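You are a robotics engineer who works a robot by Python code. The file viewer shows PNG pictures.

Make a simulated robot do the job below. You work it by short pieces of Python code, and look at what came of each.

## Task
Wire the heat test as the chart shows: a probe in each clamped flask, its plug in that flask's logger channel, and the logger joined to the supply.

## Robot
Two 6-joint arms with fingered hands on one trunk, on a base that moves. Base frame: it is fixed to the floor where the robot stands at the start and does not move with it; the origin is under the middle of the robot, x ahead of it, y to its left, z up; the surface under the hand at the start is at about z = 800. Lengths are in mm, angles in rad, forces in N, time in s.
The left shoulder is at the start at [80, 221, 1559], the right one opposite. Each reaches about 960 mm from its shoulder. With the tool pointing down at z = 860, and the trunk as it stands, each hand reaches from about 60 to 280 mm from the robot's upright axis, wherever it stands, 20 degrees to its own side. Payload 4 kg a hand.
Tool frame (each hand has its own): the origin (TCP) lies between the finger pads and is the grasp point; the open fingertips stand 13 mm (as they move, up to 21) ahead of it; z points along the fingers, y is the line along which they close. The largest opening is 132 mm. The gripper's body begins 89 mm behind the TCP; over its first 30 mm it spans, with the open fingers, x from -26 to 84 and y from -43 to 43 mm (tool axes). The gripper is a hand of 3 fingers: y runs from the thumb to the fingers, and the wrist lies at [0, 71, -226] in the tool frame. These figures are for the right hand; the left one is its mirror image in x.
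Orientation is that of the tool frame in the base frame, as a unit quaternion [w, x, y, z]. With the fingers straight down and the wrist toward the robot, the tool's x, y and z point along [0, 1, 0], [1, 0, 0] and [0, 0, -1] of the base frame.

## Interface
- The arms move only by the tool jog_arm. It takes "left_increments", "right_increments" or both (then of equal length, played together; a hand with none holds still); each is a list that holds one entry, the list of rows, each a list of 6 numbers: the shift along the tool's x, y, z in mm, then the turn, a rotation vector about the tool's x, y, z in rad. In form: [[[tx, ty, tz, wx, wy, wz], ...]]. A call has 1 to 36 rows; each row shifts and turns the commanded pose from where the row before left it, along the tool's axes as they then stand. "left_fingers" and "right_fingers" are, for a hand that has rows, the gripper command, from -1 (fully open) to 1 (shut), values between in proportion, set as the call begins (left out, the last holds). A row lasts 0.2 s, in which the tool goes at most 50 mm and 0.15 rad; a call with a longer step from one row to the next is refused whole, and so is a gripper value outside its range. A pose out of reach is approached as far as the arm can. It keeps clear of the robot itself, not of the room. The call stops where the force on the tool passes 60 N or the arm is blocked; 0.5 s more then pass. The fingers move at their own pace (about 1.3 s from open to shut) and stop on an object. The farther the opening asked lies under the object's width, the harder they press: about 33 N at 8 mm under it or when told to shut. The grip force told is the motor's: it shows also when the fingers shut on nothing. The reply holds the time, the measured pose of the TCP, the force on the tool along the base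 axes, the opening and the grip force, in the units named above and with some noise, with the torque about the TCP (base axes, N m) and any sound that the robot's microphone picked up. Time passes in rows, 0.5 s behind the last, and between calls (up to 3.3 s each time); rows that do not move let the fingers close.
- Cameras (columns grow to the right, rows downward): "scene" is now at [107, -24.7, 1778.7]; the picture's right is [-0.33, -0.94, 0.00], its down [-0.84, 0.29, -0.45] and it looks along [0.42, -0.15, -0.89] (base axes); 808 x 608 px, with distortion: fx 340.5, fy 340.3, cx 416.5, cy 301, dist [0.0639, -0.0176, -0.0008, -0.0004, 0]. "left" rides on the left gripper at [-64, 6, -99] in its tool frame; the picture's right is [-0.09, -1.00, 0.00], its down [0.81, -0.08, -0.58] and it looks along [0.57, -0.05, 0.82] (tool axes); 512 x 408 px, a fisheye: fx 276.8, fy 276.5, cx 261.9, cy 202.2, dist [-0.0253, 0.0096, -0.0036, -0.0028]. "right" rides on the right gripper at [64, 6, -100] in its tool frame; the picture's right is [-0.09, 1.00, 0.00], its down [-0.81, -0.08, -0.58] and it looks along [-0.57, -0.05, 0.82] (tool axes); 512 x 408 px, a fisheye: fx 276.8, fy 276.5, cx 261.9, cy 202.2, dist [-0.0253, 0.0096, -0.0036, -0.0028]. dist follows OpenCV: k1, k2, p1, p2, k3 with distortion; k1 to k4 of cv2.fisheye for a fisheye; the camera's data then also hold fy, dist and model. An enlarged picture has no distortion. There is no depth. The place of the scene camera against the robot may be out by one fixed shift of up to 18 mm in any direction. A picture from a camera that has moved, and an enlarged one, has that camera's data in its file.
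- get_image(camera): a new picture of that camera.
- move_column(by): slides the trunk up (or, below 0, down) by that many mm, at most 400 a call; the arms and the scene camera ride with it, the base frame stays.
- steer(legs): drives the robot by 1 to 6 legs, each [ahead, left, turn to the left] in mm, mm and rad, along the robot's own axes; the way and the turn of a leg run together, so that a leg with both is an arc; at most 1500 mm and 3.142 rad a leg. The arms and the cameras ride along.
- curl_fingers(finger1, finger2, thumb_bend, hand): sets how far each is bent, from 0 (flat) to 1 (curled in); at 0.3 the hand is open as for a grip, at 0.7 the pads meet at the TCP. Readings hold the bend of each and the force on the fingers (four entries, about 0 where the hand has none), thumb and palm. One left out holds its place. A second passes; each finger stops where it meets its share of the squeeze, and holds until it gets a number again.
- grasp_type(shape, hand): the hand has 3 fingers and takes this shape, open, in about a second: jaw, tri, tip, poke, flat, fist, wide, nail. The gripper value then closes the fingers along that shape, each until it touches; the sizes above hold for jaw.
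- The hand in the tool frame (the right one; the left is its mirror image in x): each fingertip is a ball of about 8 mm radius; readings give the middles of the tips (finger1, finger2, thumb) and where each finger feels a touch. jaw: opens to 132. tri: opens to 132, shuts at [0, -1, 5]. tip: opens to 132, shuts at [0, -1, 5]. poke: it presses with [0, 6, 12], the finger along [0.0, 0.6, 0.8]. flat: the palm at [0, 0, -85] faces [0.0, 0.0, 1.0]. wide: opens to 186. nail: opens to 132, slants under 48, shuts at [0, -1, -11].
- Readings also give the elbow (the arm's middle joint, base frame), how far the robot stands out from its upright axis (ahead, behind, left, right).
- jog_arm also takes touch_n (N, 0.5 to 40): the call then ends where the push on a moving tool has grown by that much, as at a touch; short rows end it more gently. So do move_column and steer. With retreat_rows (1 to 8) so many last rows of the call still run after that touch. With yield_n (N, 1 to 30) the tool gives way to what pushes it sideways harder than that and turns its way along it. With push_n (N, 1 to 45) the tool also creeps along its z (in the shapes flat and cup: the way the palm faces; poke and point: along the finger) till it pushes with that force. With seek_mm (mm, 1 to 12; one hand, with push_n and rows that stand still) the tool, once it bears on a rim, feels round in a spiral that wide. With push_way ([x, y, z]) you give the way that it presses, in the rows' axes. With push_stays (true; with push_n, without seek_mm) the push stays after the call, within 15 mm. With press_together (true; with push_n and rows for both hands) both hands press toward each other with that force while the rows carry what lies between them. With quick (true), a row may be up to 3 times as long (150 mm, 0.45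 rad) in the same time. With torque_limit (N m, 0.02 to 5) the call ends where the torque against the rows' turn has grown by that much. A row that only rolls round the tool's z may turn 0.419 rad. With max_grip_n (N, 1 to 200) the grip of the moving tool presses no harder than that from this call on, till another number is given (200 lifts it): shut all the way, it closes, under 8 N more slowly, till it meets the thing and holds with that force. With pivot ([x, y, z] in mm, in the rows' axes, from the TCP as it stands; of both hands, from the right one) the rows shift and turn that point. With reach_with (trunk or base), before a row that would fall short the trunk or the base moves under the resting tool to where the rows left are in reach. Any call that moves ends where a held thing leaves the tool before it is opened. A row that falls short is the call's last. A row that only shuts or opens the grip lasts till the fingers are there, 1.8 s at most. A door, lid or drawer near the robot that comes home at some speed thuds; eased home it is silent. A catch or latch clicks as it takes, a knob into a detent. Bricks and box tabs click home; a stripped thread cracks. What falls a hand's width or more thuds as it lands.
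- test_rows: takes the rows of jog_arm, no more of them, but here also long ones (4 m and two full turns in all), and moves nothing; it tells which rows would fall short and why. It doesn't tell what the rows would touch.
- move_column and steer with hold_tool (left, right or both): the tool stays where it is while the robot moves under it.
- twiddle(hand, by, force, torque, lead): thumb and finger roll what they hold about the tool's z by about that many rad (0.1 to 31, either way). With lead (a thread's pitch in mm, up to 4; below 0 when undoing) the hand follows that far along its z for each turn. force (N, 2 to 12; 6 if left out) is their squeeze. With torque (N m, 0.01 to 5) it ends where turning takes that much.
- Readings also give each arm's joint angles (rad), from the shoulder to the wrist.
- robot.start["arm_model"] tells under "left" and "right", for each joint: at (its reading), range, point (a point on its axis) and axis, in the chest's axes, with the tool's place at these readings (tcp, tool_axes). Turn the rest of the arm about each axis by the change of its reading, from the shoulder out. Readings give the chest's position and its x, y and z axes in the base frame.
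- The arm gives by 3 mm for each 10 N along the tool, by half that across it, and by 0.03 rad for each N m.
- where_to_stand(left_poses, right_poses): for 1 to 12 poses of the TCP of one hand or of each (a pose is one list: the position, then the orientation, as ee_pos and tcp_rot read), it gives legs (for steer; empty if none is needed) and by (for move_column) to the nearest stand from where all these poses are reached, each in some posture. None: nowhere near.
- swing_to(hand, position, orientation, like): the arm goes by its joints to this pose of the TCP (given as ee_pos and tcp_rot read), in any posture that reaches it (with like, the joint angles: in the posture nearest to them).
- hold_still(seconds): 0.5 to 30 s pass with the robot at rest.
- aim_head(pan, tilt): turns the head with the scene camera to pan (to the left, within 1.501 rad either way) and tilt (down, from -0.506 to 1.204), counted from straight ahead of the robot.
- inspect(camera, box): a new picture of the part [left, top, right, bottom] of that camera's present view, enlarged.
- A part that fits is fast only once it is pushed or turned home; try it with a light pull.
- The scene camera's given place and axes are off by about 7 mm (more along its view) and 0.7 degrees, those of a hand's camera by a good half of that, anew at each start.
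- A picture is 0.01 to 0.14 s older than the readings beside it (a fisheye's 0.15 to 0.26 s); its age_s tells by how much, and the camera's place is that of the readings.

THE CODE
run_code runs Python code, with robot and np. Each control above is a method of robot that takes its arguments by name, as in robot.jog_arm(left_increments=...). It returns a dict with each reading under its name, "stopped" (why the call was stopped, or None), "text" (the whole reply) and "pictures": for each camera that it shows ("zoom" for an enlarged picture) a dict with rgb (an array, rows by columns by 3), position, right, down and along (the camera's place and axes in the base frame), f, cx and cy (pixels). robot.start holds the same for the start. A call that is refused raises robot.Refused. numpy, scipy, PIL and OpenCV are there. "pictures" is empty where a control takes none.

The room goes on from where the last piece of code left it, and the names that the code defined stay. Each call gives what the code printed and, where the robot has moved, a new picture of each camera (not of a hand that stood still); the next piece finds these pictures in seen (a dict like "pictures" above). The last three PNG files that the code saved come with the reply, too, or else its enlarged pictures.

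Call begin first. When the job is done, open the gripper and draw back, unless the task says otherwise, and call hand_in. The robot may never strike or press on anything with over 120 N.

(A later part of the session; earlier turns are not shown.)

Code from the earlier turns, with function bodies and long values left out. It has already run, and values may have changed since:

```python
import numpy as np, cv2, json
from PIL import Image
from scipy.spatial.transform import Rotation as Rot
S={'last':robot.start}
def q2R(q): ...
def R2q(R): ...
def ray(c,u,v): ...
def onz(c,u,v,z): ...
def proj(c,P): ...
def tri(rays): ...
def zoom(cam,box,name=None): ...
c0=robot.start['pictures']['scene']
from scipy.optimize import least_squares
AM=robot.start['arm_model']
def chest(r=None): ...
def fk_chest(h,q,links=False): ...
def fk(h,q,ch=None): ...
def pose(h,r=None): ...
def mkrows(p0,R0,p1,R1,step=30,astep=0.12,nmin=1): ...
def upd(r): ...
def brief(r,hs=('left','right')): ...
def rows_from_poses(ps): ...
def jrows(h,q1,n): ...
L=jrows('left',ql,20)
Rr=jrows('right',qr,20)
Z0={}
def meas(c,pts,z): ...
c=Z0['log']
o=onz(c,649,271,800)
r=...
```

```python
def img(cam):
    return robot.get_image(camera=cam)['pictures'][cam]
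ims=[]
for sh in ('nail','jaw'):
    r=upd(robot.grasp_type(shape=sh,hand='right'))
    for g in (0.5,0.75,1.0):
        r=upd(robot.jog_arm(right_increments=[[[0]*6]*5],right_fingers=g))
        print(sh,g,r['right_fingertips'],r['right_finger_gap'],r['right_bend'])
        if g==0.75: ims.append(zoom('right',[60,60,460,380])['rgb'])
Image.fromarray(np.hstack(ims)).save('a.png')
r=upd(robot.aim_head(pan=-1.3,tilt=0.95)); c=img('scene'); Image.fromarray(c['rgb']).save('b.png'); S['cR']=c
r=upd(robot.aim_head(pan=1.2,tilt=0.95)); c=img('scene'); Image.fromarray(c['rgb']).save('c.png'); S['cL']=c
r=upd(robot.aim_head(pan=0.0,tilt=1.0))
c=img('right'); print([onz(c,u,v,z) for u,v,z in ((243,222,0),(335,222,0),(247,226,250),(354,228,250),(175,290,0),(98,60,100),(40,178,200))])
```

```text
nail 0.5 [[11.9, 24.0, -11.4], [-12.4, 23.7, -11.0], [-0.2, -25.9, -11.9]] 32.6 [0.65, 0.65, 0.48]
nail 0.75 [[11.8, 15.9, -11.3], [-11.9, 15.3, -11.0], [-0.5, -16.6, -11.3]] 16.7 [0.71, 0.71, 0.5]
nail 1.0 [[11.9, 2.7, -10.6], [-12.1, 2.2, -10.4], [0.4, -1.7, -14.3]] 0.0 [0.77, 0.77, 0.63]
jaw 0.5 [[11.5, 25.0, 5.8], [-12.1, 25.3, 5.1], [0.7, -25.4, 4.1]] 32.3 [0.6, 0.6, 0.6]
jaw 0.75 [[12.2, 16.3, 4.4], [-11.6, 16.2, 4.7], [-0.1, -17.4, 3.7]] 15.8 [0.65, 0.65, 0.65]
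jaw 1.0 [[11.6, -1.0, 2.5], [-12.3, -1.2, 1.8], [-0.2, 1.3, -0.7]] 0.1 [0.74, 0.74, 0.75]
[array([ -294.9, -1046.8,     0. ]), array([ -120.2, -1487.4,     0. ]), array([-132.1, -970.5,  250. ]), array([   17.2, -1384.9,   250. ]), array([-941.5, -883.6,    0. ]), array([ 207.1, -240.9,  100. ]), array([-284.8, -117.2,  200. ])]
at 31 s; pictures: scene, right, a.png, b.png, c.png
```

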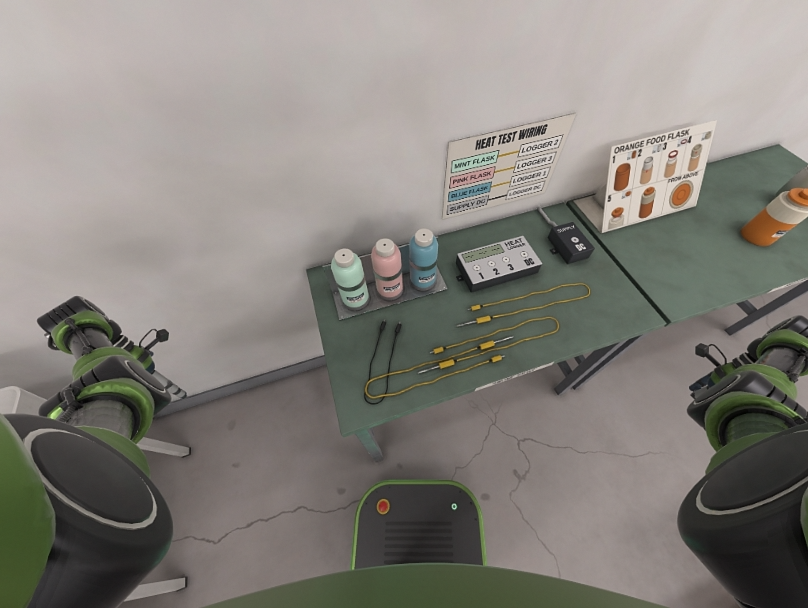

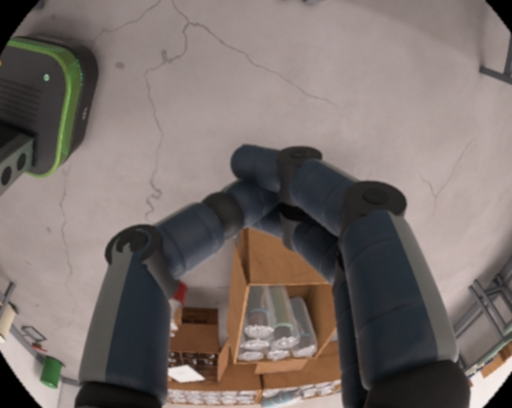

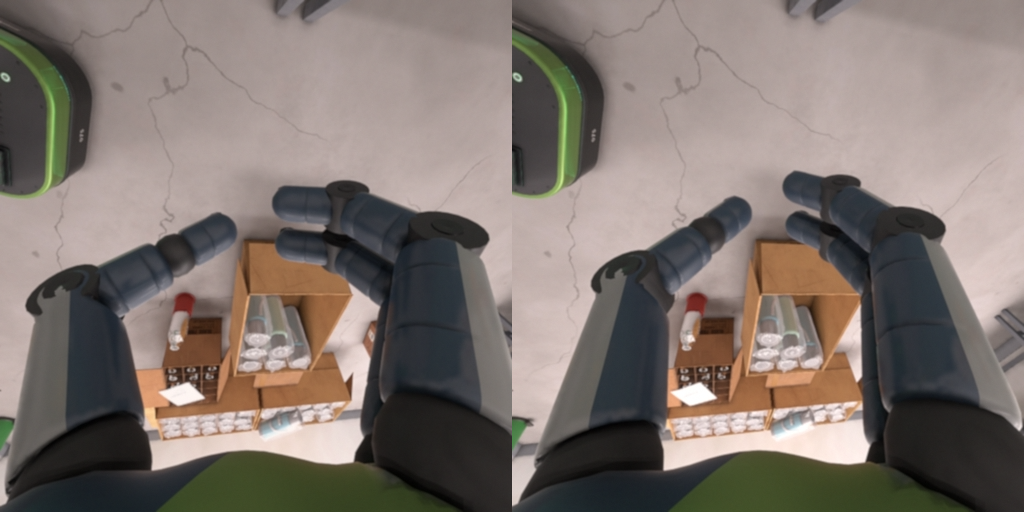

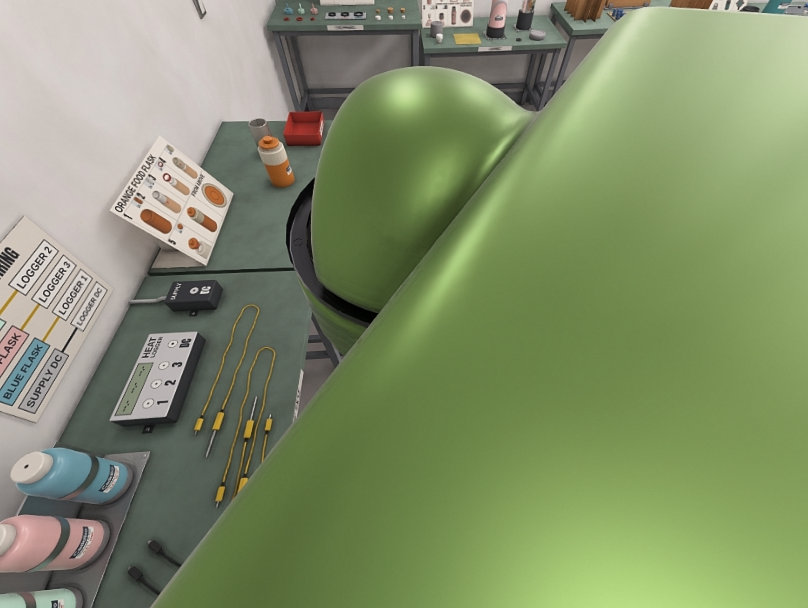

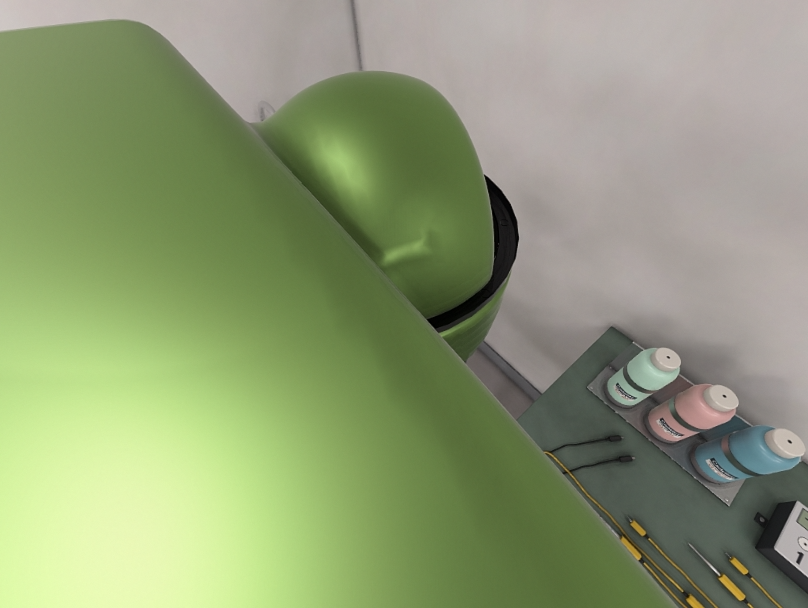

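```python
TH=0.337
U=np.array([np.cos(TH),np.sin(TH),0]);V=np.array([-np.sin(TH),np.cos(TH),0]);Zu=np.array([0,0,1.])
def W(u,v,z): return u*U+v*V+z*Zu
def uv(p): return np.array([np.dot(p,U),np.dot(p,V),p[2]])
def Rz(a): return Rot.from_rotvec([0,0,a]).as_matrix()
def Rxz(x,z):
    z=np.array(z,float);z/=np.linalg.norm(z);x=np.array(x,float);x=x-z*(x@z);x/=np.linalg.norm(x)
    return np.c_[x,np.cross(z,x),z]
IDX=[0,1,3,4,5,6]
def lims(h): 
    a=np.array(AM[h]['range'])[IDX]; return a[:,0],a[:,1]
def _rod(a,t):
    K=np.array([[0,-a[2],a[1]],[a[2],0,-a[0]],[-a[1],a[0],0]]); return np.eye(3)+np.sin(t)*K+(1-np.cos(t))*K@K
_AX={h:[(np.array(AM[h]['axis'][i])/np.linalg.norm(AM[h]['axis'][i]),np.array(AM[h]['point'][i],float),AM[h]['at'][i]) for i in IDX] for h in AM}
def fkj(h,x):
    R=np.eye(3);t=np.zeros(3);ax=[];pt=[]
    for (a,p,a0),xi in zip(_AX[h],x):
        ax.append(R@a);pt.append(R@p+t)
        Ri=_rod(a,xi-a0);t=t+R@(p-Ri@p);R=R@Ri
    P=R@np.array(AM[h]['tcp'])+t;Rt=R@np.array(AM[h]['tool_axes']).T
    J=np.array([np.r_[np.cross(a,P-p),a*300] for a,p in zip(ax,pt)]).T
    return P,Rt,J
def ik1(h,P,R,q0,ch=None,it=40):
    cp,cR=ch or chest();Pc=cR.T@(P-cp);Rc=cR.T@R
    x=np.array(q0,float)[IDX]
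    for i in range(it):
        p,r_,J=fkj(h,x);e=np.r_[Pc-p,300*Rot.from_matrix(Rc@r_.T).as_rotvec()]
        if np.linalg.norm(e)<0.05:break
        d=np.linalg.solve(J.T@J+25*np.eye(6),J.T@e);m=np.abs(d).max()
        x+=d*min(1,0.5/m)
    q=np.zeros(7);q[IDX]=x
    return q,np.linalg.norm(e)
def margin(h,q):
    lo,hi=lims(h);x=np.array(q)[IDX];return float(np.minimum(x-lo,hi-x).min())
def ikall(h,P,R,ch=None):
    out=[]
    for q4,q5,q6 in ((0,-1,0),(0,-1,2.5),(0,1,0),(0,1,2.5),(1.5,-1,-1.5),(-1.5,-1,1.5),(1.5,1,-1.5),(-1.5,1,1.5)):
        q,e=ik1(h,P,R,[0,0.6,0,1.0,q4,q5,q6],ch)
        q=(q+np.pi)%(2*np.pi)-np.pi
        if e<1 and q[3]>0 and not any(np.abs(q-o).max()<0.05 for o in out): out.append(q)
    return sorted(out,key=lambda q:-margin(h,q))
def mkch(u,v,zc,hd=TH): return (W(u,v,zc)+Rz(hd)@[5,0,0],Rz(hd))
def Rpick(h,tipdir): return Rxz(-np.array(tipdir) if h=='right' else np.array(tipdir),-Zu)
def Rins(h,yaw): return Rxz(Zu if h=='right' else -Zu,Rz(yaw)@U)
np.set_printoptions(precision=2,suppress=True)
for zc in (1400,1300):
  for (ru,rv) in ((0,-250),):
    ch=mkch(ru,rv,zc);print('stand',ru,rv,zc)
    for n,h,P,R in [('probeA','right',W(545,-420,815),Rpick('right',V)),('plugA','right',W(600,-410,815),Rpick('right',V)),
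        ('probeB','right',W(460,-390,815),Rpick('right',-V)),('probeB','left',W(460,-390,815),Rpick('left',-V)),('plugB','right',W(410,-400,815),Rpick('right',-V)),
        ('probeC','right',W(445,-250,815),Rpick('right',V)),('probeC','left',W(445,-250,815),Rpick('left',V)),
        ('blk','right',W(620,-130,815),Rpick('right',Rz(-.58)@U)),('blk','left',W(620,-130,815),Rpick('left',Rz(-.58)@U)),
        ('blue','right',W(771,-292,1140),Rins('right',0)),('mint','right',W(771,-69,1140),Rins('right',0.4)),('mint','left',W(771,-69,1140),Rins('left',0)),
        ('ch1','right',W(730,-480,868),Rins('right',0)),('dc','right',W(730,-640,868),Rins('right',0)),]:
        print(n,h,[(np.round(q,2).tolist(),round(margin(h,q),2)) for q in ikall(h,P,R,ch)[:2]])
```

```text
stand 0 -250 1400
probeA right [([-0.13, 0.04, 0.0, 1.68, -0.1, -1.03, -2.99], 0.01), ([-0.13, 0.04, 0.0, 1.68, 3.05, 1.03, 0.15], -0.18)]
plugA right [([-0.13, 0.19, 0.0, 1.49, -0.1, -0.99, -2.98], 0.02), ([-0.13, 0.19, 0.0, 1.49, 3.04, 0.99, 0.16], -0.18)]
probeB right [([-0.18, 0.2, 0.0, 1.47, 0.16, -2.36, 0.25], -0.36), ([-0.18, 0.2, 0.0, 1.47, -2.98, 2.36, -2.89], -0.36)]
probeB left [([-0.86, 0.25, 0.0, 1.41, -0.55, -1.22, -2.2], 0.79), ([-0.86, 0.25, 0.0, 1.41, 2.6, 1.22, 0.94], 0.27)]
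plugB right [([-0.18, 0.07, 0.0, 1.65, 0.17, -2.4, 0.26], -0.39), ([-0.18, 0.07, 0.0, 1.65, -2.97, 2.4, -2.88], -0.39)]
probeC right [([-0.64, -0.04, 0.0, 1.76, -0.43, -1.17, -2.44], 0.56), ([-0.64, -0.04, 0.0, 1.76, 2.71, 1.17, 0.7], 0.15)]
probeC left [([-0.47, 0.29, 0.0, 1.35, -2.76, 2.25, -2.52], -0.24), ([-0.47, 0.29, 0.0, 1.35, 0.39, -2.25, 0.62], -0.24)]
blk right []
blk left [([-0.31, 0.41, 0.0, 1.18, -0.68, -1.41, -1.79], 0.59), ([-0.31, 0.41, 0.0, 1.18, 2.46, 1.41, 1.35], 0.4)]
blue right [([-0.23, 0.29, 0.0, 1.64, 0.96, -0.59, 0.7], 0.92), ([-0.23, 0.29, 0.0, 1.64, -2.19, 0.59, -2.44], 0.57)]
mint right [([-0.45, 0.54, 0.0, 1.25, 1.28, -0.68, 0.37], 1.22), ([-0.45, 0.54, 0.0, 1.25, -1.86, 0.68, -2.77], 0.23)]
mint left [([0.07, 0.26, 0.0, 1.68, 1.2, -0.84, 0.52], 0.88), ([0.07, 0.26, 0.0, 1.68, -1.94, 0.84, -2.62], 0.38)]
ch1 right [([0.19, 0.28, 0.0, 0.84, 1.91, -0.96, -0.56], 0.81), ([0.19, 0.28, 0.0, 0.84, -1.23, 0.96, 2.58], 0.42)]
dc right []
stand 0 -250 1300
probeA right [([-0.13, 0.09, 0.0, 1.92, -0.08, -1.31, -3.02], -0.02), ([-0.13, 0.09, 0.0, 1.92, 3.06, 1.31, 0.12], -0.19)]
plugA right [([-0.13, 0.23, 0.0, 1.73, -0.09, -1.27, -3.01], -0.01), ([-0.13, 0.23, 0.0, 1.73, 3.05, 1.27, 0.13], -0.19)]
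probeB right [([-0.18, 0.24, 0.0, 1.72, 0.24, -2.64, 0.35], -0.63), ([-0.18, 0.24, 0.0, 1.72, -2.9, 2.64, -2.79], -0.63)]
probeB left [([-0.86, 0.29, 0.0, 1.65, -0.51, -1.46, -2.35], 0.55), ([-0.86, 0.29, 0.0, 1.65, 2.63, 1.46, 0.79], 0.23)]
plugB right [([-0.18, 0.11, 0.0, 1.89, 0.26, -2.68, 0.36], -0.67), ([-0.18, 0.11, 0.0, 1.89, -2.89, 2.68, -2.78], -0.67)]
probeC right [([-0.64, 0.01, 0.0, 2.01, -0.4, -1.44, -2.56], 0.44), ([-0.64, 0.01, 0.0, 2.01, 2.74, 1.44, 0.58], 0.12)]
probeC left [([-0.47, 0.32, 0.0, 1.6, -2.63, 2.5, -2.35], -0.5), ([-0.47, 0.32, 0.0, 1.6, 0.51, -2.51, 0.8], -0.5)]
blk right []
blk left [([-0.31, 0.42, 0.0, 1.45, 2.47, 1.64, 1.17], 0.37), ([-0.31, 0.42, 0.0, 1.45, -0.67, -1.64, -1.97], 0.37)]
blue right [([-0.23, 0.39, 0.0, 1.81, 0.71, -0.77, 1.02], 0.76), ([-0.23, 0.39, 0.0, 1.81, -2.43, 0.77, -2.13], 0.43)]
mint right [([-0.45, 0.61, 0.0, 1.43, 1.02, -0.78, 0.71], 1.13), ([-0.45, 0.61, 0.0, 1.43, -2.12, 0.78, -2.43], 0.57)]
mint left [([0.07, 0.37, 0.0, 1.85, 1.01, -0.96, 0.83], 0.72), ([0.07, 0.37, 0.0, 1.85, -2.13, 0.96, -2.31], 0.69)]
ch1 right [([0.19, 0.15, 0.0, 1.33, 1.64, -0.89, -0.11], 1.12), ([0.19, 0.15, 0.0, 1.33, -1.5, 0.89, 3.03], -0.03)]
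dc right [([0.52, 0.32, 0.0, 1.1, 1.63, -1.22, -0.16], 0.79), ([0.52, 0.32, 0.0, 1.1, -1.52, 1.22, 2.98], 0.02)]
at 31 s; pictures: none, as the robot has not moved
```

```python
r=upd(robot.jog_arm(right_increments=[[[0]*6]*4],right_fingers=0.0))
r=upd(robot.steer(legs=[[0,-150,0],[0,0,0.339],[40,-238,0]]))
brief(r);print(r['robot x, y, heading'],r['chest position'],r['chest axes'],uv(np.r_[r['robot x, y, heading'][:2],0]))
r=upd(robot.aim_head(pan=0.0,tilt=1.0))
```

```text
t=37.5 stop=None
 left: p=[297.6 388.9 937.1] F=[-0.1 -0.1 -0.8] M=[0.01, 0.06, -0.01] gap=131.9 grip=0.0 q=[0.899, 0.681, 0.0, 0.639, -0.002, -1.899, 0.0]
 right: p=[ 696.2 -875.8  938.1] F=[ 0.8 -0.7 -0.5] M=[-0.02, -0.02, 0.0] gap=65.6 grip=0.0 q=[0.997, 0.681, 0.0, 0.646, 0.003, -1.906, 0.005]
[111.5, -357.4, 0.334] [120.3, -361.1, 1560.3] [[0.9437, 0.3307, -0.0025], [-0.3307, 0.9437, 0.0018], [0.0029, -0.0009, 1.0]] [ -12.95 -374.16    0.  ]
at 39 s; pictures: scene, right, left
```

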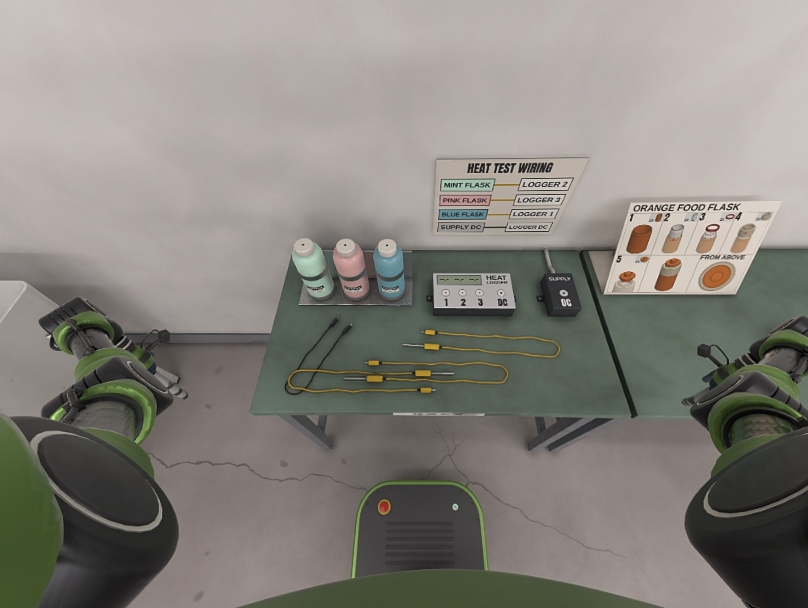

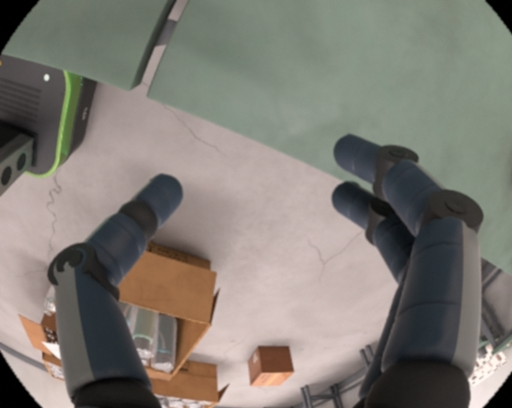

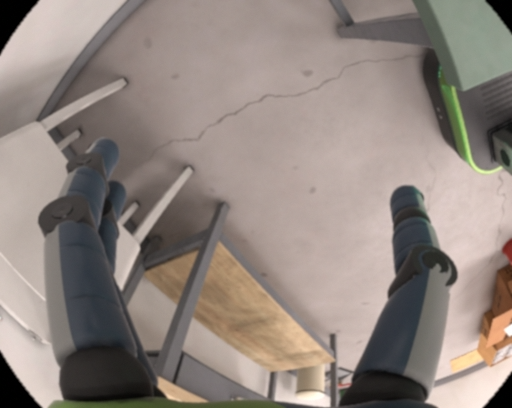

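```python
Z1={}
Z1['log']=zoom('scene',[425,240,590,364],'a.png')
Z1['leads']=zoom('scene',[335,305,475,410],'b.png')
Z1['fl']=zoom('scene',[282,220,420,324],'c.png')
Z1['all']=zoom('scene',[245,200,640,430])
```

```text
at 39 s; pictures: a.png, b.png, c.png
```

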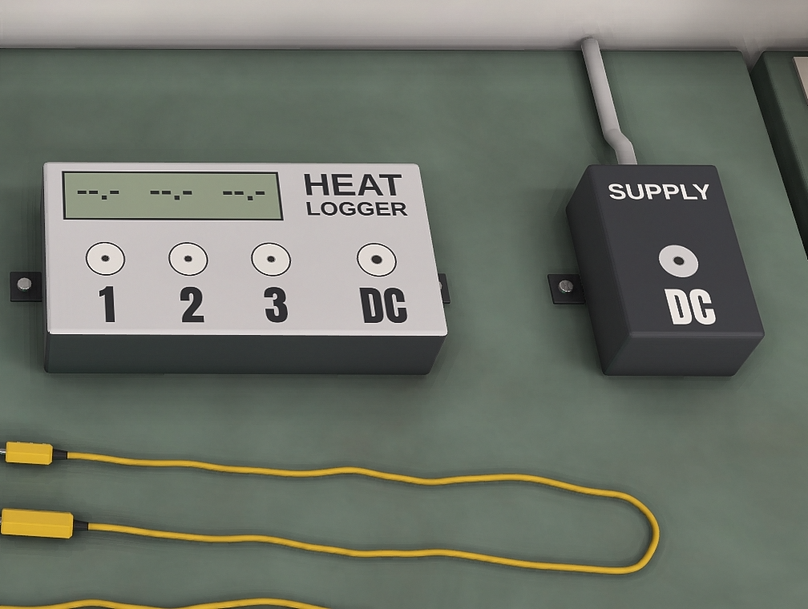

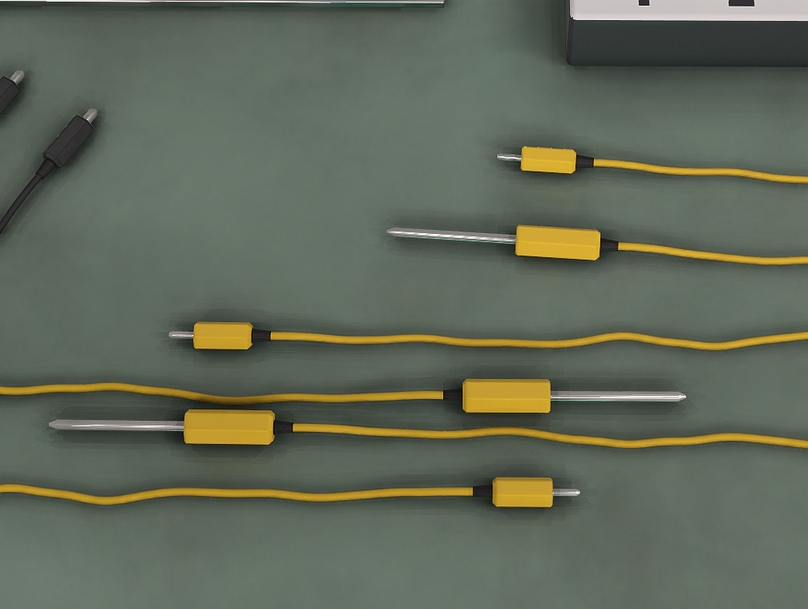

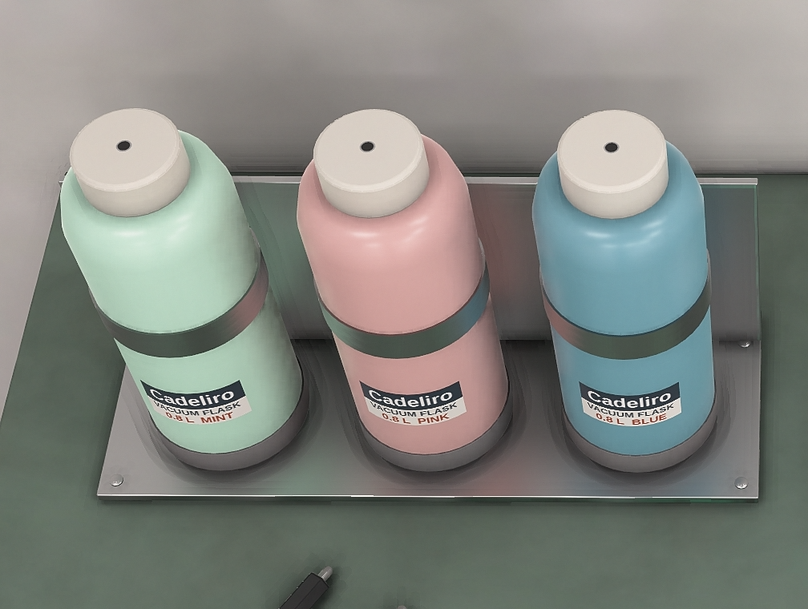

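```python
def dark_center(c,u,v,rad=9,frac=0.5):
    g=cv2.cvtColor(c['rgb'],cv2.COLOR_RGB2GRAY).astype(float)
    for it in range(3):
        u0,v0=int(round(u)),int(round(v));P=g[v0-rad:v0+rad+1,u0-rad:u0+rad+1]
        th=P.min()+(np.percentile(P,85)-P.min())*frac
        w=np.clip(th-P,0,None);w=np.minimum(w,w.max()*0.6);yy,xx=np.mgrid[-rad:rad+1,-rad:rad+1]
        u=u0+(w*xx).sum()/w.sum();v=v0+(w*yy).sum()/w.sum()
    return u,v
OBS={}
def addobs(n,c,u,v): OBS.setdefault(n,[]).append((c,u,v))
for n,a,b in [('1',(173,420),(105,258)),('2',(247,375),(188,259)),('3',(320,330),(270,259)),('dc',(410,275),(376,259)),('sup',(651,128),(679,261))]:
    addobs(n,Z0['log'],*dark_center(Z0['log'],*a));addobs(n,Z1['log'],*dark_center(Z1['log'],*b))
for n,b,a in [('mint',(123,146),(251,248)),('pink',(367,146),(293,225)),('blue',(611,147),(330,204))]:
    p=proj(Z0['fl'],onz(seen['scene'] if False else c0,*a,1040))[0]
    addobs(n,Z0['fl'],*dark_center(Z0['fl'],*p,rad=14));addobs(n,Z1['fl'],*dark_center(Z1['fl'],*b,rad=12))
for n,a,b in [('tipA',(198,264),(387,232)),('tipB',(519,228),(686,397)),('tipC',(59,587),(49,425)),('pinA',(233,154),(497,157)),('pinB',(501,345),(580,492)),('pinC',(93,457),(168,335))]:
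    addobs(n,Z0['leads'],*a);addobs(n,Z1['leads'],*b)
for n,o in OBS.items():
    p,e=tri([ray(*x) for x in o]);print(n,uv(p),np.round(e,1),[(round(x[1]),round(x[2])) for x in o])
TZ=800.
def sdbox(p,lo,hi):
    d=np.maximum(np.array(lo)-p,p-np.array(hi));return np.linalg.norm(np.maximum(d,0))+min(d.max(),0)
BOX={'table':([345,-2200,740],[950,100,800]),'wall':([935,-3000,0],[1200,3000,3000]),'flasks':([715,-340,800],[850,-15,1045]),
     'logger':([670,-680,800],[800,-440,850]),'supply':([670,-910,800],[790,-810,855]),'stand':([730,-1400,800],[950,-980,1120]),'orange':([520,-1650,800],[800,-1400,1050])}
def spheres(h,q,ch=None,gap=40):
    P,R,pts=fk(h,q,ch);s=1 if h=='right' else -1;g=gap/2+8
    L=[('f1',[12,g,5],8),('f2',[-12,g,5],8),('th',[0,-g,4],8),('k1',[12,g+28,-35],12),('k2',[-12,g+28,-35],12),('kt',[0,-g-28,-35],13),
       ('cam',[64*s,6,-105],22),('palmA',[0,18,-110],27),('palmB',[0,-18,-110],27),('neck',[0,15,-150],40)]
    out=[(n,P+R@np.array(p,float),r_) for n,p,r_ in L]
    out+=[('wrist',pts[5],55),('fore',(pts[5]+pts[3])/2,55),('elbow',pts[3],75)]
    return out
def clear(h,qs,ch=None,gap=40):
    best={}
    for i,q in enumerate(qs):
        for n,p,r_ in spheres(h,q,ch,gap):
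            for b,(lo,hi) in BOX.items():
                d=sdbox(uv(p),lo,hi)-r_
                if d<best.get(b,(1e9,))[0]:best[b]=(round(float(d)),n,i)
    return {b:v for b,v in best.items() if v[0]<80}
def Q(h): return np.array(S['last'][h+'_joint angles'],float)
def jpath(h,q1,q0=None,ds=28,da=0.11):
    q0=Q(h) if q0 is None else q0;q1=np.array(q1,float)
    ss=np.linspace(0,1,81);ps=[fk(h,q0+(q1-q0)*s)[:2] for s in ss]
    c=[0]
    for (p0,R0),(p1,R1) in zip(ps[:-1],ps[1:]): c.append(c[-1]+max(np.linalg.norm(p1-p0)/ds,Rot.from_matrix(R0.T@R1).magnitude()/da,np.abs(q1-q0).max()/80/0.13))
    n=max(1,int(np.ceil(c[-1])))
    return [q0+(q1-q0)*s for s in np.interp(np.linspace(0,c[-1],n+1),c,ss)]
def runq(h,qs,**kw):
    rows=rows_from_poses([fk(h,q)[:2] for q in qs])
    for i in range(0,len(rows),36):
        r=upd(robot.jog_arm(**{h+'_increments':[rows[i:i+36]]},**kw))
        if r['stopped']:print('STOPPED',r['text']);break
    return r
P=W(540,-410,960);R=Rpick('right',V)
sol=ikall('right',P,R);print(sol)
qs=jpath('right',sol[0]);print(len(qs),clear('right',qs,gap=66))
print([uv(fk('right',q)[0]).round() for q in qs[::4]])
```

```text
1 [ 724.2  -470.65  870.49] [1.6 1.6] [(173, 420), (105, 258)]
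2 [ 723.66 -525.22  871.04] [1.6 1.6] [(247, 375), (188, 258)]
3 [ 722.85 -579.57  871.85] [1.6 1.6] [(320, 330), (270, 259)]
dc [ 722.32 -649.08  872.17] [1.5 1.5] [(410, 275), (376, 259)]
sup [ 719.75 -846.24  874.9 ] [1.4 1.4] [(651, 127), (678, 260)]
mint [ 770.68  -52.16 1046.08] [1.6 1.6] [(159, 279), (123, 145)]
pink [ 769.48 -171.97 1047.02] [1.5 1.5] [(343, 177), (367, 146)]
blue [ 768.11 -291.61 1048.14] [1.4 1.4] [(514, 81), (611, 147)]
tipA [ 561.36 -332.22  822.47] [1.5 1.5] [(198, 264), (387, 232)]
tipB [ 469.12 -487.44  820.49] [2. 2.] [(519, 228), (686, 397)]
tipC [ 453.82 -163.31  822.7 ] [1.5 1.5] [(59, 587), (49, 425)]
pinA [ 607.57 -391.58  820.59] [1.5 1.5] [(233, 154), (497, 157)]
pinB [ 419.77 -431.71  819.83] [2. 2.] [(501, 345), (580, 492)]
pinC [ 503.18 -219.3   820.62] [1.6 1.6] [(93, 457), (168, 335)]
[array([-0.43,  0.17,  0.  ,  1.49, -0.32, -1.03, -2.63]), array([-0.43,  0.17,  0.  ,  1.49,  2.82,  1.03,  0.51])]
40 {}
[array([  363., -1053.,   940.]), array([  451., -1004.,   934.]), array([ 523., -936.,  933.]), array([ 575., -856.,  935.]), array([ 604., -770.,  937.]), array([ 614., -687.,  939.]), array([ 608., -611.,  940.]), array([ 593., -546.,  941.]), array([ 573., -490.,  944.]), array([ 553., -443.,  951.])]
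at 39 s; pictures: none, as the robot has not moved
```

```python
r=runq('right',qs);brief(r,['right']);print(uv(pose('right')[0]),np.round(Rot.from_matrix(pose('right')[1].T@R).as_rotvec(),3))
```

```text
t=48.0 stop=None
 right: p=[ 650.4 -207.8  957. ] F=[ 0.  -0.4  0.1] M=[-0.02, 0.01, -0.03] gap=65.6 grip=0.1 q=[-0.431, 0.168, 0.0, 1.48, -0.321, -1.025, -2.632]
[ 545.1  -411.17  957.  ] [ 0.01 -0.01  0.  ]
at 48 s; pictures: scene, right
```

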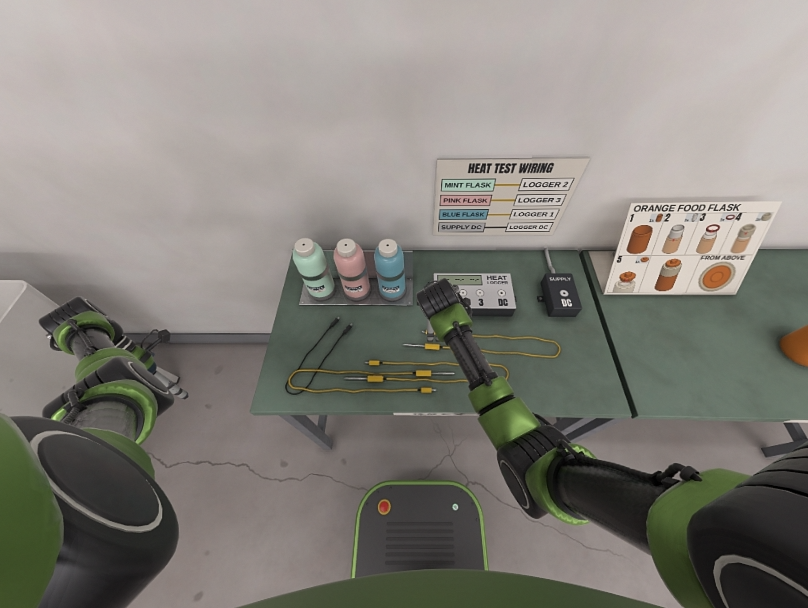

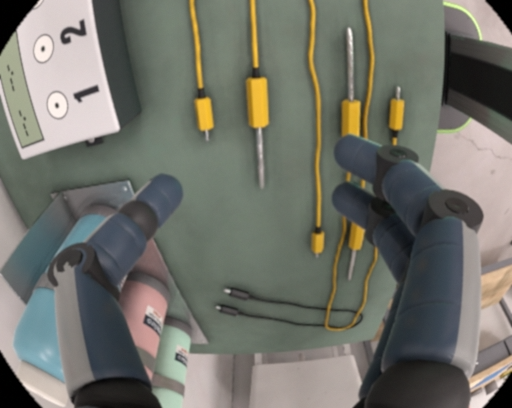

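```python
def cartq(h,p1,R1,n=12):
    p0,R0=pose(h);q=Q(h);rv=Rot.from_matrix(R0.T@R1).as_rotvec();qs=[q]
    off=p0-fk(h,q)[0]
    for s in np.linspace(0,1,n+1)[1:]:
        q,e=ik1(h,p0+(p1-p0)*s-off,R0@Rot.from_rotvec(rv*s).as_matrix(),q);qs.append(q)
        if e>1: return qs,-9
    return qs,min(margin(h,q) for q in qs[1:])
def goto(h,p1,R1=None,step=25,astep=0.1,check=True,hold=0,**kw):
    p0,R0=pose(h);R1=R0 if R1 is None else R1;p1=np.array(p1,float)
    if check:
        qs,m=cartq(h,p1,R1)
        assert m>0.03,('joint margin',m,qs[-1])
    rows=mkrows(p0,R0,p1,R1,step,astep)+[[0]*6]*hold
    for i in range(0,len(rows),36):
        r=upd(robot.jog_arm(**{h+'_increments':[rows[i:i+36]]},**kw))
        if r['stopped']:print('STOPPED:',r['stopped']);break
    return r
def err(h,p1,R1):
    p,R=pose(h);return uv(p-p1),np.round(Rot.from_matrix(R@R1.T).as_rotvec()*1000)
CAL={'right':np.zeros(6),'left':np.zeros(6),'scene':np.zeros(6)}
def fix(c,x=None):
    x=CAL[c['cam']] if x is None else x
    Rc=np.c_[c['right'],c['down'],c['along']];u_,s_,vt=np.linalg.svd(Rc);Rc=u_@vt
    d=dict(c);d['position']=np.array(c['position'])+Rc@x[:3];R2=Rc@Rot.from_rotvec(x[3:]).as_matrix()
    d['right'],d['down'],d['along']=R2.T;return d
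def img(cam):
    c=robot.get_image(camera=cam)['pictures'][cam];c['cam']=cam;return c
def zoom(cam,box,name=None):
    c=robot.inspect(camera=cam,box=[int(round(b)) for b in box])['pictures']['zoom'];c['cam']=cam
    if name: Image.fromarray(c['rgb']).save(name)
    return c
def zoomat(cam,P,w,name=None,c=None):
    c=c or img(cam);u,v=proj(fix(c),P)[0];H,Wd=c['rgb'].shape[:2];hh=w*H/Wd
    u=np.clip(u,w/2,Wd-w/2);v=np.clip(v,hh/2,H-hh/2)
    return zoom(cam,[u-w/2,v-hh/2,u+w/2,v+hh/2],name)
c=img('right')
print(uv(onz(c,57,104,850)),uv(onz(c,43,48,850)),uv(onz(c,258,102,809)),uv(onz(c,262,188,809)))
R0=Rpick('right',V)
def Rv(ax,a): return Rot.from_rotvec(np.array(ax)*a).as_matrix()
views=[(W(640,-560,990),Rz(-0.35)@R0),(W(660,-560,950),Rz(-0.9)@R0),(W(640,-600,960),Rv(V,-0.5)@Rz(-0.6)@R0),(W(690,-640,940),Rv(U,0.3)@Rz(-0.5)@R0),(W(640,-560,940),Rv(V,-0.35)@Rz(-1.35)@R0)]
for P,R in views:
    s=ikall('right',P,R);print(s[:1],clear('right',s[:1],gap=66))
```

```text
[ 727.9  -458.96  850.  ] [ 729.15 -516.41  850.  ] [ 547.49 -414.11  809.  ] [ 552.52 -321.81  809.  ]
[array([-0.12,  0.35,  0.  ,  1.31, -0.34, -1.05, -2.59])] {}
[array([-0.17,  0.53,  0.  ,  0.92, -0.66, -1.16, -1.89])] {}
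[array([-0.09,  0.1 ,  0.  ,  1.4 , -0.87, -0.6 , -1.84])] {}
[array([ 0.14,  0.58,  0.  ,  0.8 ,  0.02, -0.78, -2.69])] {'logger': (72, 'th', 0)}
[array([-0.22,  0.32,  0.  ,  1.15, -0.82, -1.25, -1.27])] {}
at 48 s; pictures: none, as the robot has not moved
```

```python
SOCK={'1':W(728,-459,850),'2':W(728,-516,850),'3':W(728,-573,850),'dc':W(728,-644,850)}
CV=[];thumbs=[]
def grabsock():
    c=img('right');d={}
    for n,P in SOCK.items():
        u,v=proj(c,P)[0]
        if 15<u<497 and 15<v<393:
            d[n]=zoomat('right',P,90,c=c)
    CV.append((c,d))
grabsock()
for P,R in views:
    r=goto('right',P,R,hold=2);print(err('right',P,R));grabsock()
rowsI=[]
for c,d in CV:
    row=[cv2.resize(c['rgb'],(256,204))]+[cv2.resize(d[n]['rgb'],(256,204)) if n in d else np.zeros((204,256,3),np.uint8) for n in SOCK]
    rowsI.append(np.hstack(row))
Image.fromarray(np.vstack(rowsI)).save('a.png');print(d['1']['rgb'].shape,d['1']['f'])
```

```text
(array([-1.19, -0.45, -0.5 ]), array([7., 4., 2.]))
(array([-0.01,  0.39,  0.8 ]), array([ 1., -6., -0.]))
(array([-0.59, -0.19, -1.7 ]), array([-4.,  2., -6.]))
(array([ 1.11, -0.44,  2.8 ]), array([-0., -1., -2.]))
(array([-1.37, -0.39, -3.  ]), array([-2., -1., -3.]))
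(512, 512, 3) 1312.4
at 59 s; pictures: scene, right, a.png
```

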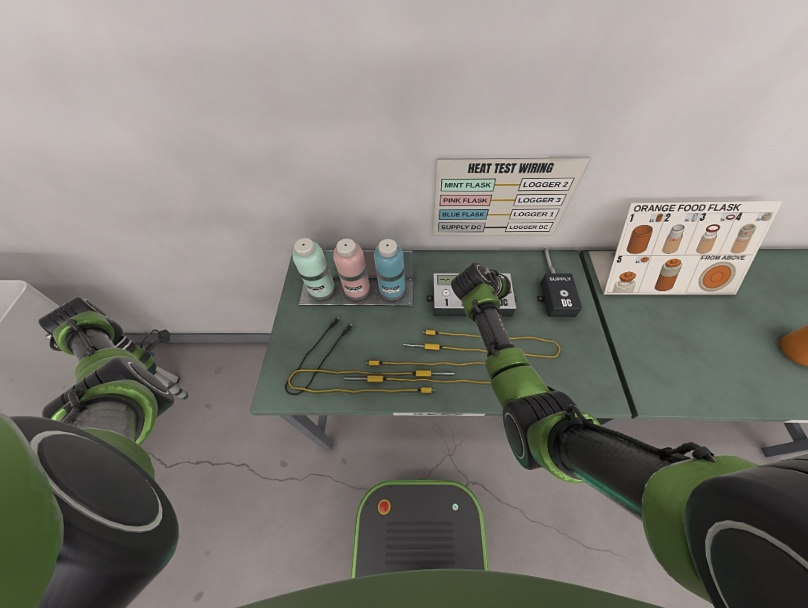

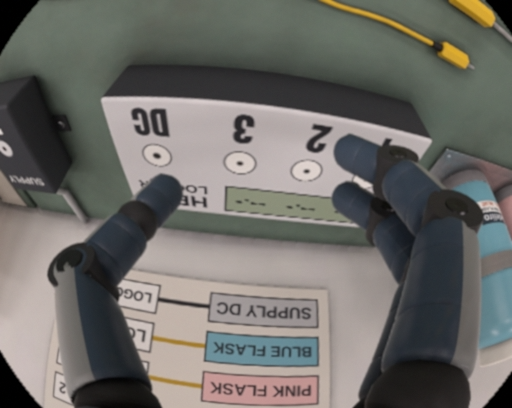

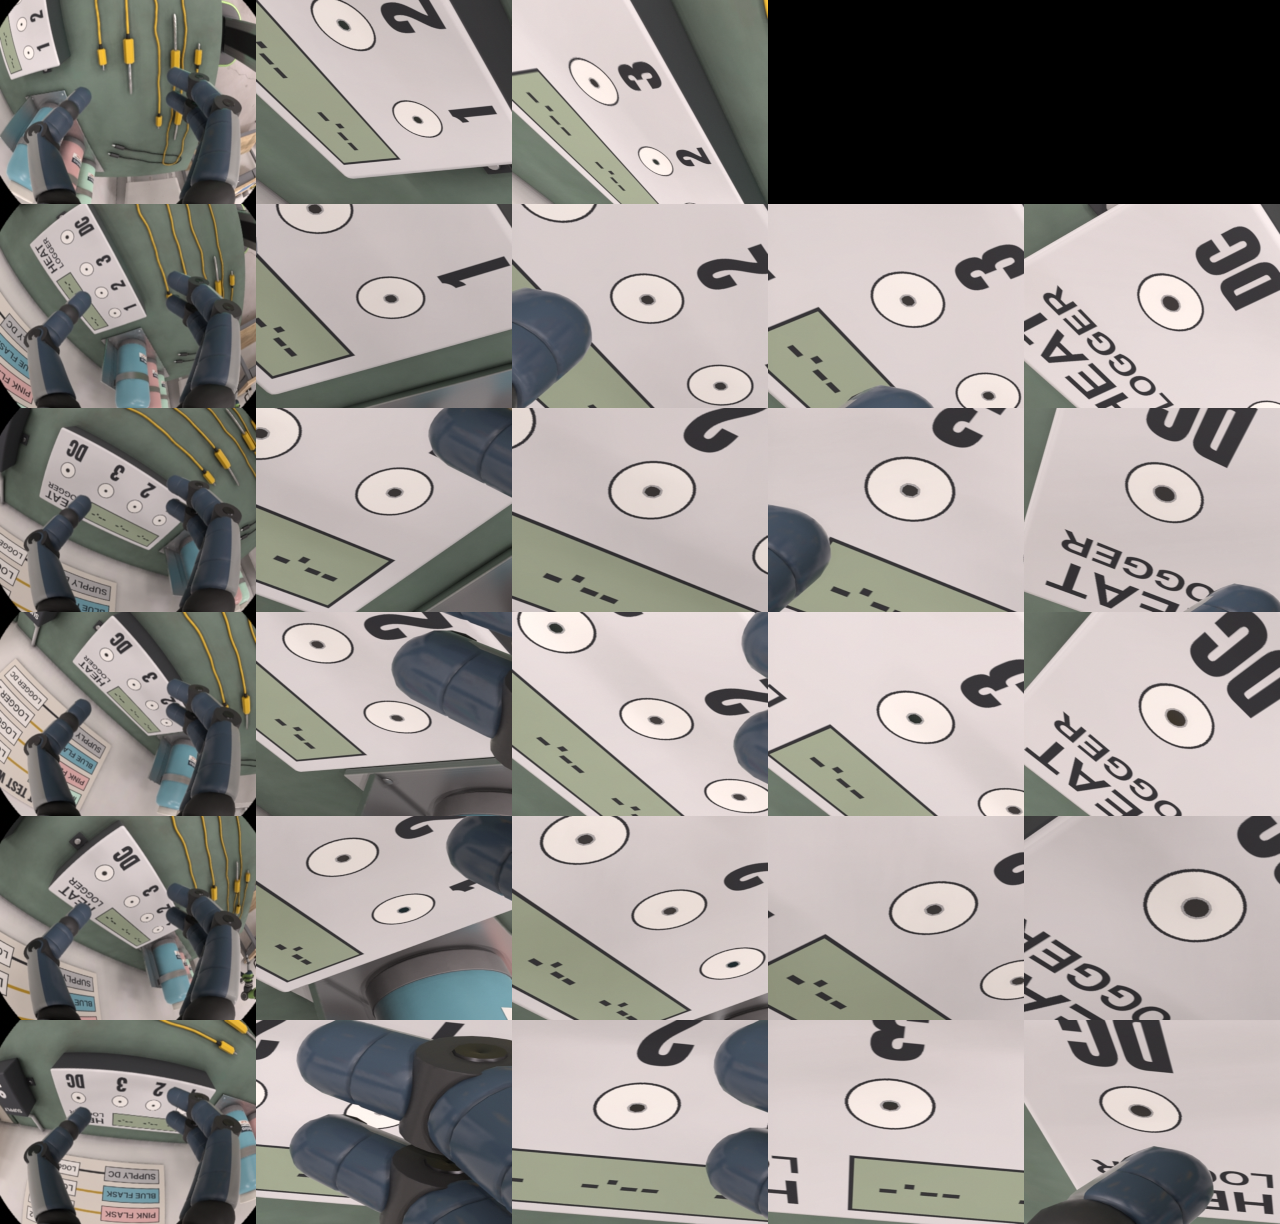

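```python
tp={0:{'1':(417,119),'2':(655,161)},1:{'1':(390,298),'2':(647,299),'3':(908,300),'dc':(1170,303)},2:{'1':(394,492),'2':(652,491),'3':(910,490),'dc':(1164,493)},
    3:{'1':(397,718),'2':(656,720),'3':(915,718),'dc':(1176,718)},4:{'1':(403,910),'2':(669,911),'3':(933,909),'dc':(1196,908)},5:{'2':(637,1108),'3':(889,1105),'dc':(1140,1110)}}
HO=[]
for i,d in tp.items():
    for n,(x,y) in d.items():
        c=CV[i][1][n];H,Wd=c['rgb'].shape[:2];j=list(SOCK).index(n)+1
        u,v=dark_center(c,(x-256*j)*Wd/256,(y-204*i)*H/204,rad=24 if i else 16)
        HO.append((n,c,u,v))
def bundle(HO,cams=('right',),prior=(3,0.006),verbose=True):
    names=sorted({o[0] for o in HO});P0=np.array([tri([ray(fix(c),u,v) for n2,c,u,v in HO if n2==n])[0] for n in names])
    def res(x):
        out=[]
        for n,c,u,v in HO:
            k=c['cam'];xc=x[6*cams.index(k):6*cams.index(k)+6] if k in cams else CAL[k]
            o,d=ray(fix(c,xc),u,v);i=6*len(cams)+3*names.index(n);w=x[i:i+3]-o
            out+=list((w-d*(w@d))/(0.4+0.001*np.linalg.norm(w)))
        for j,k in enumerate(cams):
            f=4 if k=='scene' else 1
            out+=list(x[6*j:6*j+3]/prior[0]/f)+list(x[6*j+3:6*j+6]/prior[1]/(2 if k=='scene' else 1))
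        return np.array(out)
    s=least_squares(res,np.r_[np.concatenate([CAL[k] for k in cams]),P0.ravel()],x_scale='jac')
    cov=np.linalg.inv(s.jac.T@s.jac);sd=np.sqrt(np.diag(cov))
    for j,k in enumerate(cams): print(k,s.x[6*j:6*j+3],s.x[6*j+3:6*j+6]*1000,'sd',sd[6*j:6*j+3],sd[6*j+3:6*j+6]*1000)
    pts={n:s.x[6*len(cams)+3*i:][:3] for i,n in enumerate(names)}
    for i,n in enumerate(names): print(n,uv(pts[n]),sd[6*len(cams)+3*i:][:3])
    if verbose: print(np.round(np.linalg.norm(s.fun[:3*len(HO)].reshape(-1,3),axis=1),1))
    return {k:s.x[6*j:6*j+6] for j,k in enumerate(cams)},pts
cal,pts=bundle(HO)
```

```text
right [6.84 0.82 7.02] [-5.72 -1.26  3.15] sd [1.18 1.19 0.87] [4.11 4.6  2.61]
1 [ 715.98 -454.49  853.08] [0.8  0.94 1.06]
2 [ 714.94 -511.63  854.44] [0.7  0.68 0.95]
3 [ 712.   -568.62  857.99] [0.67 0.65 1.01]
dc [ 711.18 -637.63  857.98] [0.69 0.63 1.03]
[3.  4.9 6.8 6.6 6.4 6.7 1.5 1.3 1.1 0.9 2.6 3.2 4.  4.8 3.5 3.5 1.8 2.1
 3.  1.  1.4]
at 59 s; pictures: none, as the robot has not moved
```

```python
k=0
for i,d in tp.items():
    for n in d:
        _,c,u,v=HO[k];k+=1
        o,dd=ray(c,u,v);cf=CV[i][0];p=proj(cf,o+dd*200)[0]
        try: q=dark_center(cf,*p,rad=4)
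        except Exception as e: q=(0,0)
        print(i,n,c['rgb'].shape[:2],round(u),round(v),'pos',np.array(c['position'])-cf['position'],'ax',np.round(1000*(np.array(c['along'])-cf['along']),1),'fish',p,np.array(q)-p,'on850',uv(onz(c,u,v,850))[:2])
```

```text
0 1 (512, 512) 323 301 pos [0. 0. 0.] ax [0. 0. 0.] fish [ 56.73 105.34] [-0.23 -0.29] on850 [ 728.79 -457.83]
0 2 (512, 512) 287 406 pos [0. 0. 0.] ax [0. 0. 0.] fish [42.62 48.6 ] [-0.11 -0.14] on850 [ 729.83 -516.08]
1 1 (512, 512) 269 238 pos [0. 0. 0.] ax [0. 0. 0.] fish [230.1  218.55] [-0.65 -0.64] on850 [ 725.48 -461.77]
1 2 (512, 512) 270 240 pos [0. 0. 0.] ax [0. 0. 0.] fish [203.22 177.92] [-0.62 -0.62] on850 [ 724.74 -519.9 ]
1 3 (512, 512) 280 243 pos [0. 0. 0.] ax [0. 0. 0.] fish [173.17 130.74] [-0.5  -0.55] on850 [ 724.02 -577.87]
1 dc (512, 512) 293 249 pos [0. 0. 0.] ax [0. 0. 0.] fish [134.23  66.22] [-0.33 -0.36] on850 [ 723.06 -651.45]
2 1 (512, 512) 277 212 pos [0. 0. 0.] ax [0. 0. 0.] fish [319.22 225.45] [-0.61 -0.61] on850 [ 718.2  -459.32]
2 2 (512, 512) 281 210 pos [0. 0. 0.] ax [0. 0. 0.] fish [269.55 197.84] [-0.54 -0.6 ] on850 [ 717.89 -517.42]
2 3 (512, 512) 284 207 pos [0. 0. 0.] ax [0. 0. 0.] fish [211.82 166.14] [-0.63 -0.58] on850 [ 717.64 -575.24]
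2 dc (512, 512) 281 215 pos [0. 0. 0.] ax [0. 0. 0.] fish [135.57 124.73] [-0.32 -0.39] on850 [ 717.25 -649.07]
3 1 (512, 512) 282 266 pos [0. 0. 0.] ax [0. 0. 0.] fish [333.21 221.87] [-0.52 -0.59] on850 [ 722.39 -452.59]
3 2 (512, 512) 288 272 pos [0. 0. 0.] ax [0. 0. 0.] fish [304.17 187.23] [-0.52 -0.59] on850 [ 722.15 -511.07]
3 3 (512, 512) 294 268 pos [0. 0. 0.] ax [0. 0. 0.] fish [267.82 145.57] [-0.54 -0.59] on850 [ 721.91 -569.25]
3 dc (512, 512) 304 266 pos [0. 0. 0.] ax [0. 0. 0.] fish [212.94  85.92] [-0.53 -0.53] on850 [ 721.56 -643.05]
4 1 (512, 512) 296 236 pos [0. 0. 0.] ax [0. 0. 0.] fish [316.34 227.77] [-0.67 -0.61] on850 [ 717.56 -454.72]
4 2 (512, 512) 315 238 pos [0. 0. 0.] ax [0. 0. 0.] fish [294.4  204.02] [-0.58 -0.65] on850 [ 717.11 -512.5 ]
4 3 (512, 512) 332 235 pos [0. 0. 0.] ax [0. 0. 0.] fish [264.19 171.9 ] [-0.67 -0.68] on850 [ 716.72 -569.94]
4 dc (512, 512) 344 231 pos [0. 0. 0.] ax [0. 0. 0.] fish [209.12 114.78] [-0.59 -0.51] on850 [ 716.17 -643.09]
5 2 (512, 512) 250 220 pos [0. 0. 0.] ax [0. 0. 0.] fish [306.77 171.48] [-0.53 -0.62] on850 [ 718.02 -517.86]
5 3 (512, 512) 244 215 pos [0. 0. 0.] ax [0. 0. 0.] fish [240.1  163.65] [-0.62 -0.64] on850 [ 717.97 -575.77]
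5 dc (512, 512) 233 228 pos [0. 0. 0.] ax [0. 0. 0.] fish [156.9  155.93] [-0.44 -0.53] on850 [ 717.81 -649.76]
at 59 s; pictures: none, as the robot has not moved
```

```python
HO=[(n,c,u+.5,v+.5) for n,c,u,v in HO]
cal,pts=bundle(HO,prior=(30,0.06))
for i in range(4):
    c=img('right');print(c['position'],np.round(c['along'],4).tolist(),np.round(c['right'],4).tolist(),dark_center(c,240,163,rad=4),c['age_s'])
for i in range(3):
    r=upd(robot.hold_still(seconds=0.5));c=img('right');print(r['right_ee_pos'],r['right_tcp_rot'],r['chest position'],c['position'],np.round(c['along'],4).tolist(),dark_center(c,240,163,rad=4))
for cf,_ in CV: print(uv(cf['position']),uv(cf['along']),uv(cf['right']))
```

```text
right [11.87  0.82  8.83] [ -8.32 -21.59  -1.21] sd [2.15 1.81 1.16] [6.66 8.85 3.52]
1 [ 717.44 -453.98  852.6 ] [1.04 1.01 1.11]
2 [ 715.39 -511.37  854.95] [0.76 0.71 1.01]
3 [ 712.12 -567.7   858.68] [0.68 0.73 1.08]
dc [ 710.5  -636.29  859.39] [0.78 0.73 1.23]
[3.  4.6 6.2 6.2 6.4 7.  2.2 1.4 1.6 1.2 2.7 3.  3.9 5.  3.2 3.1 2.1 2.6
 3.3 1.1 1.8]
[ 702.8 -358.8 1009.5] [0.7455, 0.3385, -0.5741] [-0.4406, 0.8966, -0.0434] (np.float64(239.4806), np.float64(163.0092)) 0.256
[ 702.8 -358.8 1009.5] [0.7455, 0.3385, -0.5741] [-0.4406, 0.8966, -0.0434] (np.float64(239.48046421663443), np.float64(163.0073500967118)) 0.256
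[ 702.8 -358.8 1009.5] [0.7455, 0.3385, -0.5741] [-0.4406, 0.8966, -0.0434] (np.float64(239.48087954110898), np.float64(163.0076481835564)) 0.256
[ 702.8 -358.8 1009.5] [0.7455, 0.3385, -0.5741] [-0.4406, 0.8966, -0.0434] (np.float64(239.4804066543438), np.float64(163.00517560073936)) 0.256
[787.9, -317.3, 937.0] [0.174, -0.271, 0.947, 0.009] [118.1, -354.8, 1559.4] [ 702.7 -358.6 1009.5] [0.745, 0.3392, -0.5743] (np.float64(239.20892494929006), np.float64(164.16632860040568))
[787.9, -317.4, 937.1] [0.174, -0.271, 0.947, 0.009] [118.1, -354.9, 1559.4] [ 702.7 -358.6 1009.6] [0.7451, 0.3393, -0.5742] (np.float64(239.34280078895463), np.float64(164.16094674556214))
[787.9, -317.4, 937.1] [0.174, -0.271, 0.947, 0.009] [118.1, -354.9, 1559.4] [ 702.7 -358.6 1009.6] [0.7451, 0.3393, -0.5742] (np.float64(239.2880169671262), np.float64(164.15185577942736))
[ 539.19 -475.22 1056.9 ] [ 0.05  0.57 -0.82] [-1.    0.09  0.  ]
[ 611.95 -621.72 1089.2 ] [ 0.24  0.53 -0.81] [-0.9   0.43  0.  ]
[ 605.68 -597.27 1051.2 ] [ 0.49  0.31 -0.82] [-0.55  0.84 -0.01]
[ 557.28 -649.5  1027.  ] [ 0.71  0.44 -0.55] [-0.68  0.64 -0.37]
[ 654.63 -721.86 1019.7 ] [ 0.32  0.7  -0.64] [-0.83  0.54  0.17]
[ 544.63 -571.   1009.5 ] [ 0.82  0.07 -0.57] [-0.12  0.99 -0.04]
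at 60 s; pictures: scene
```

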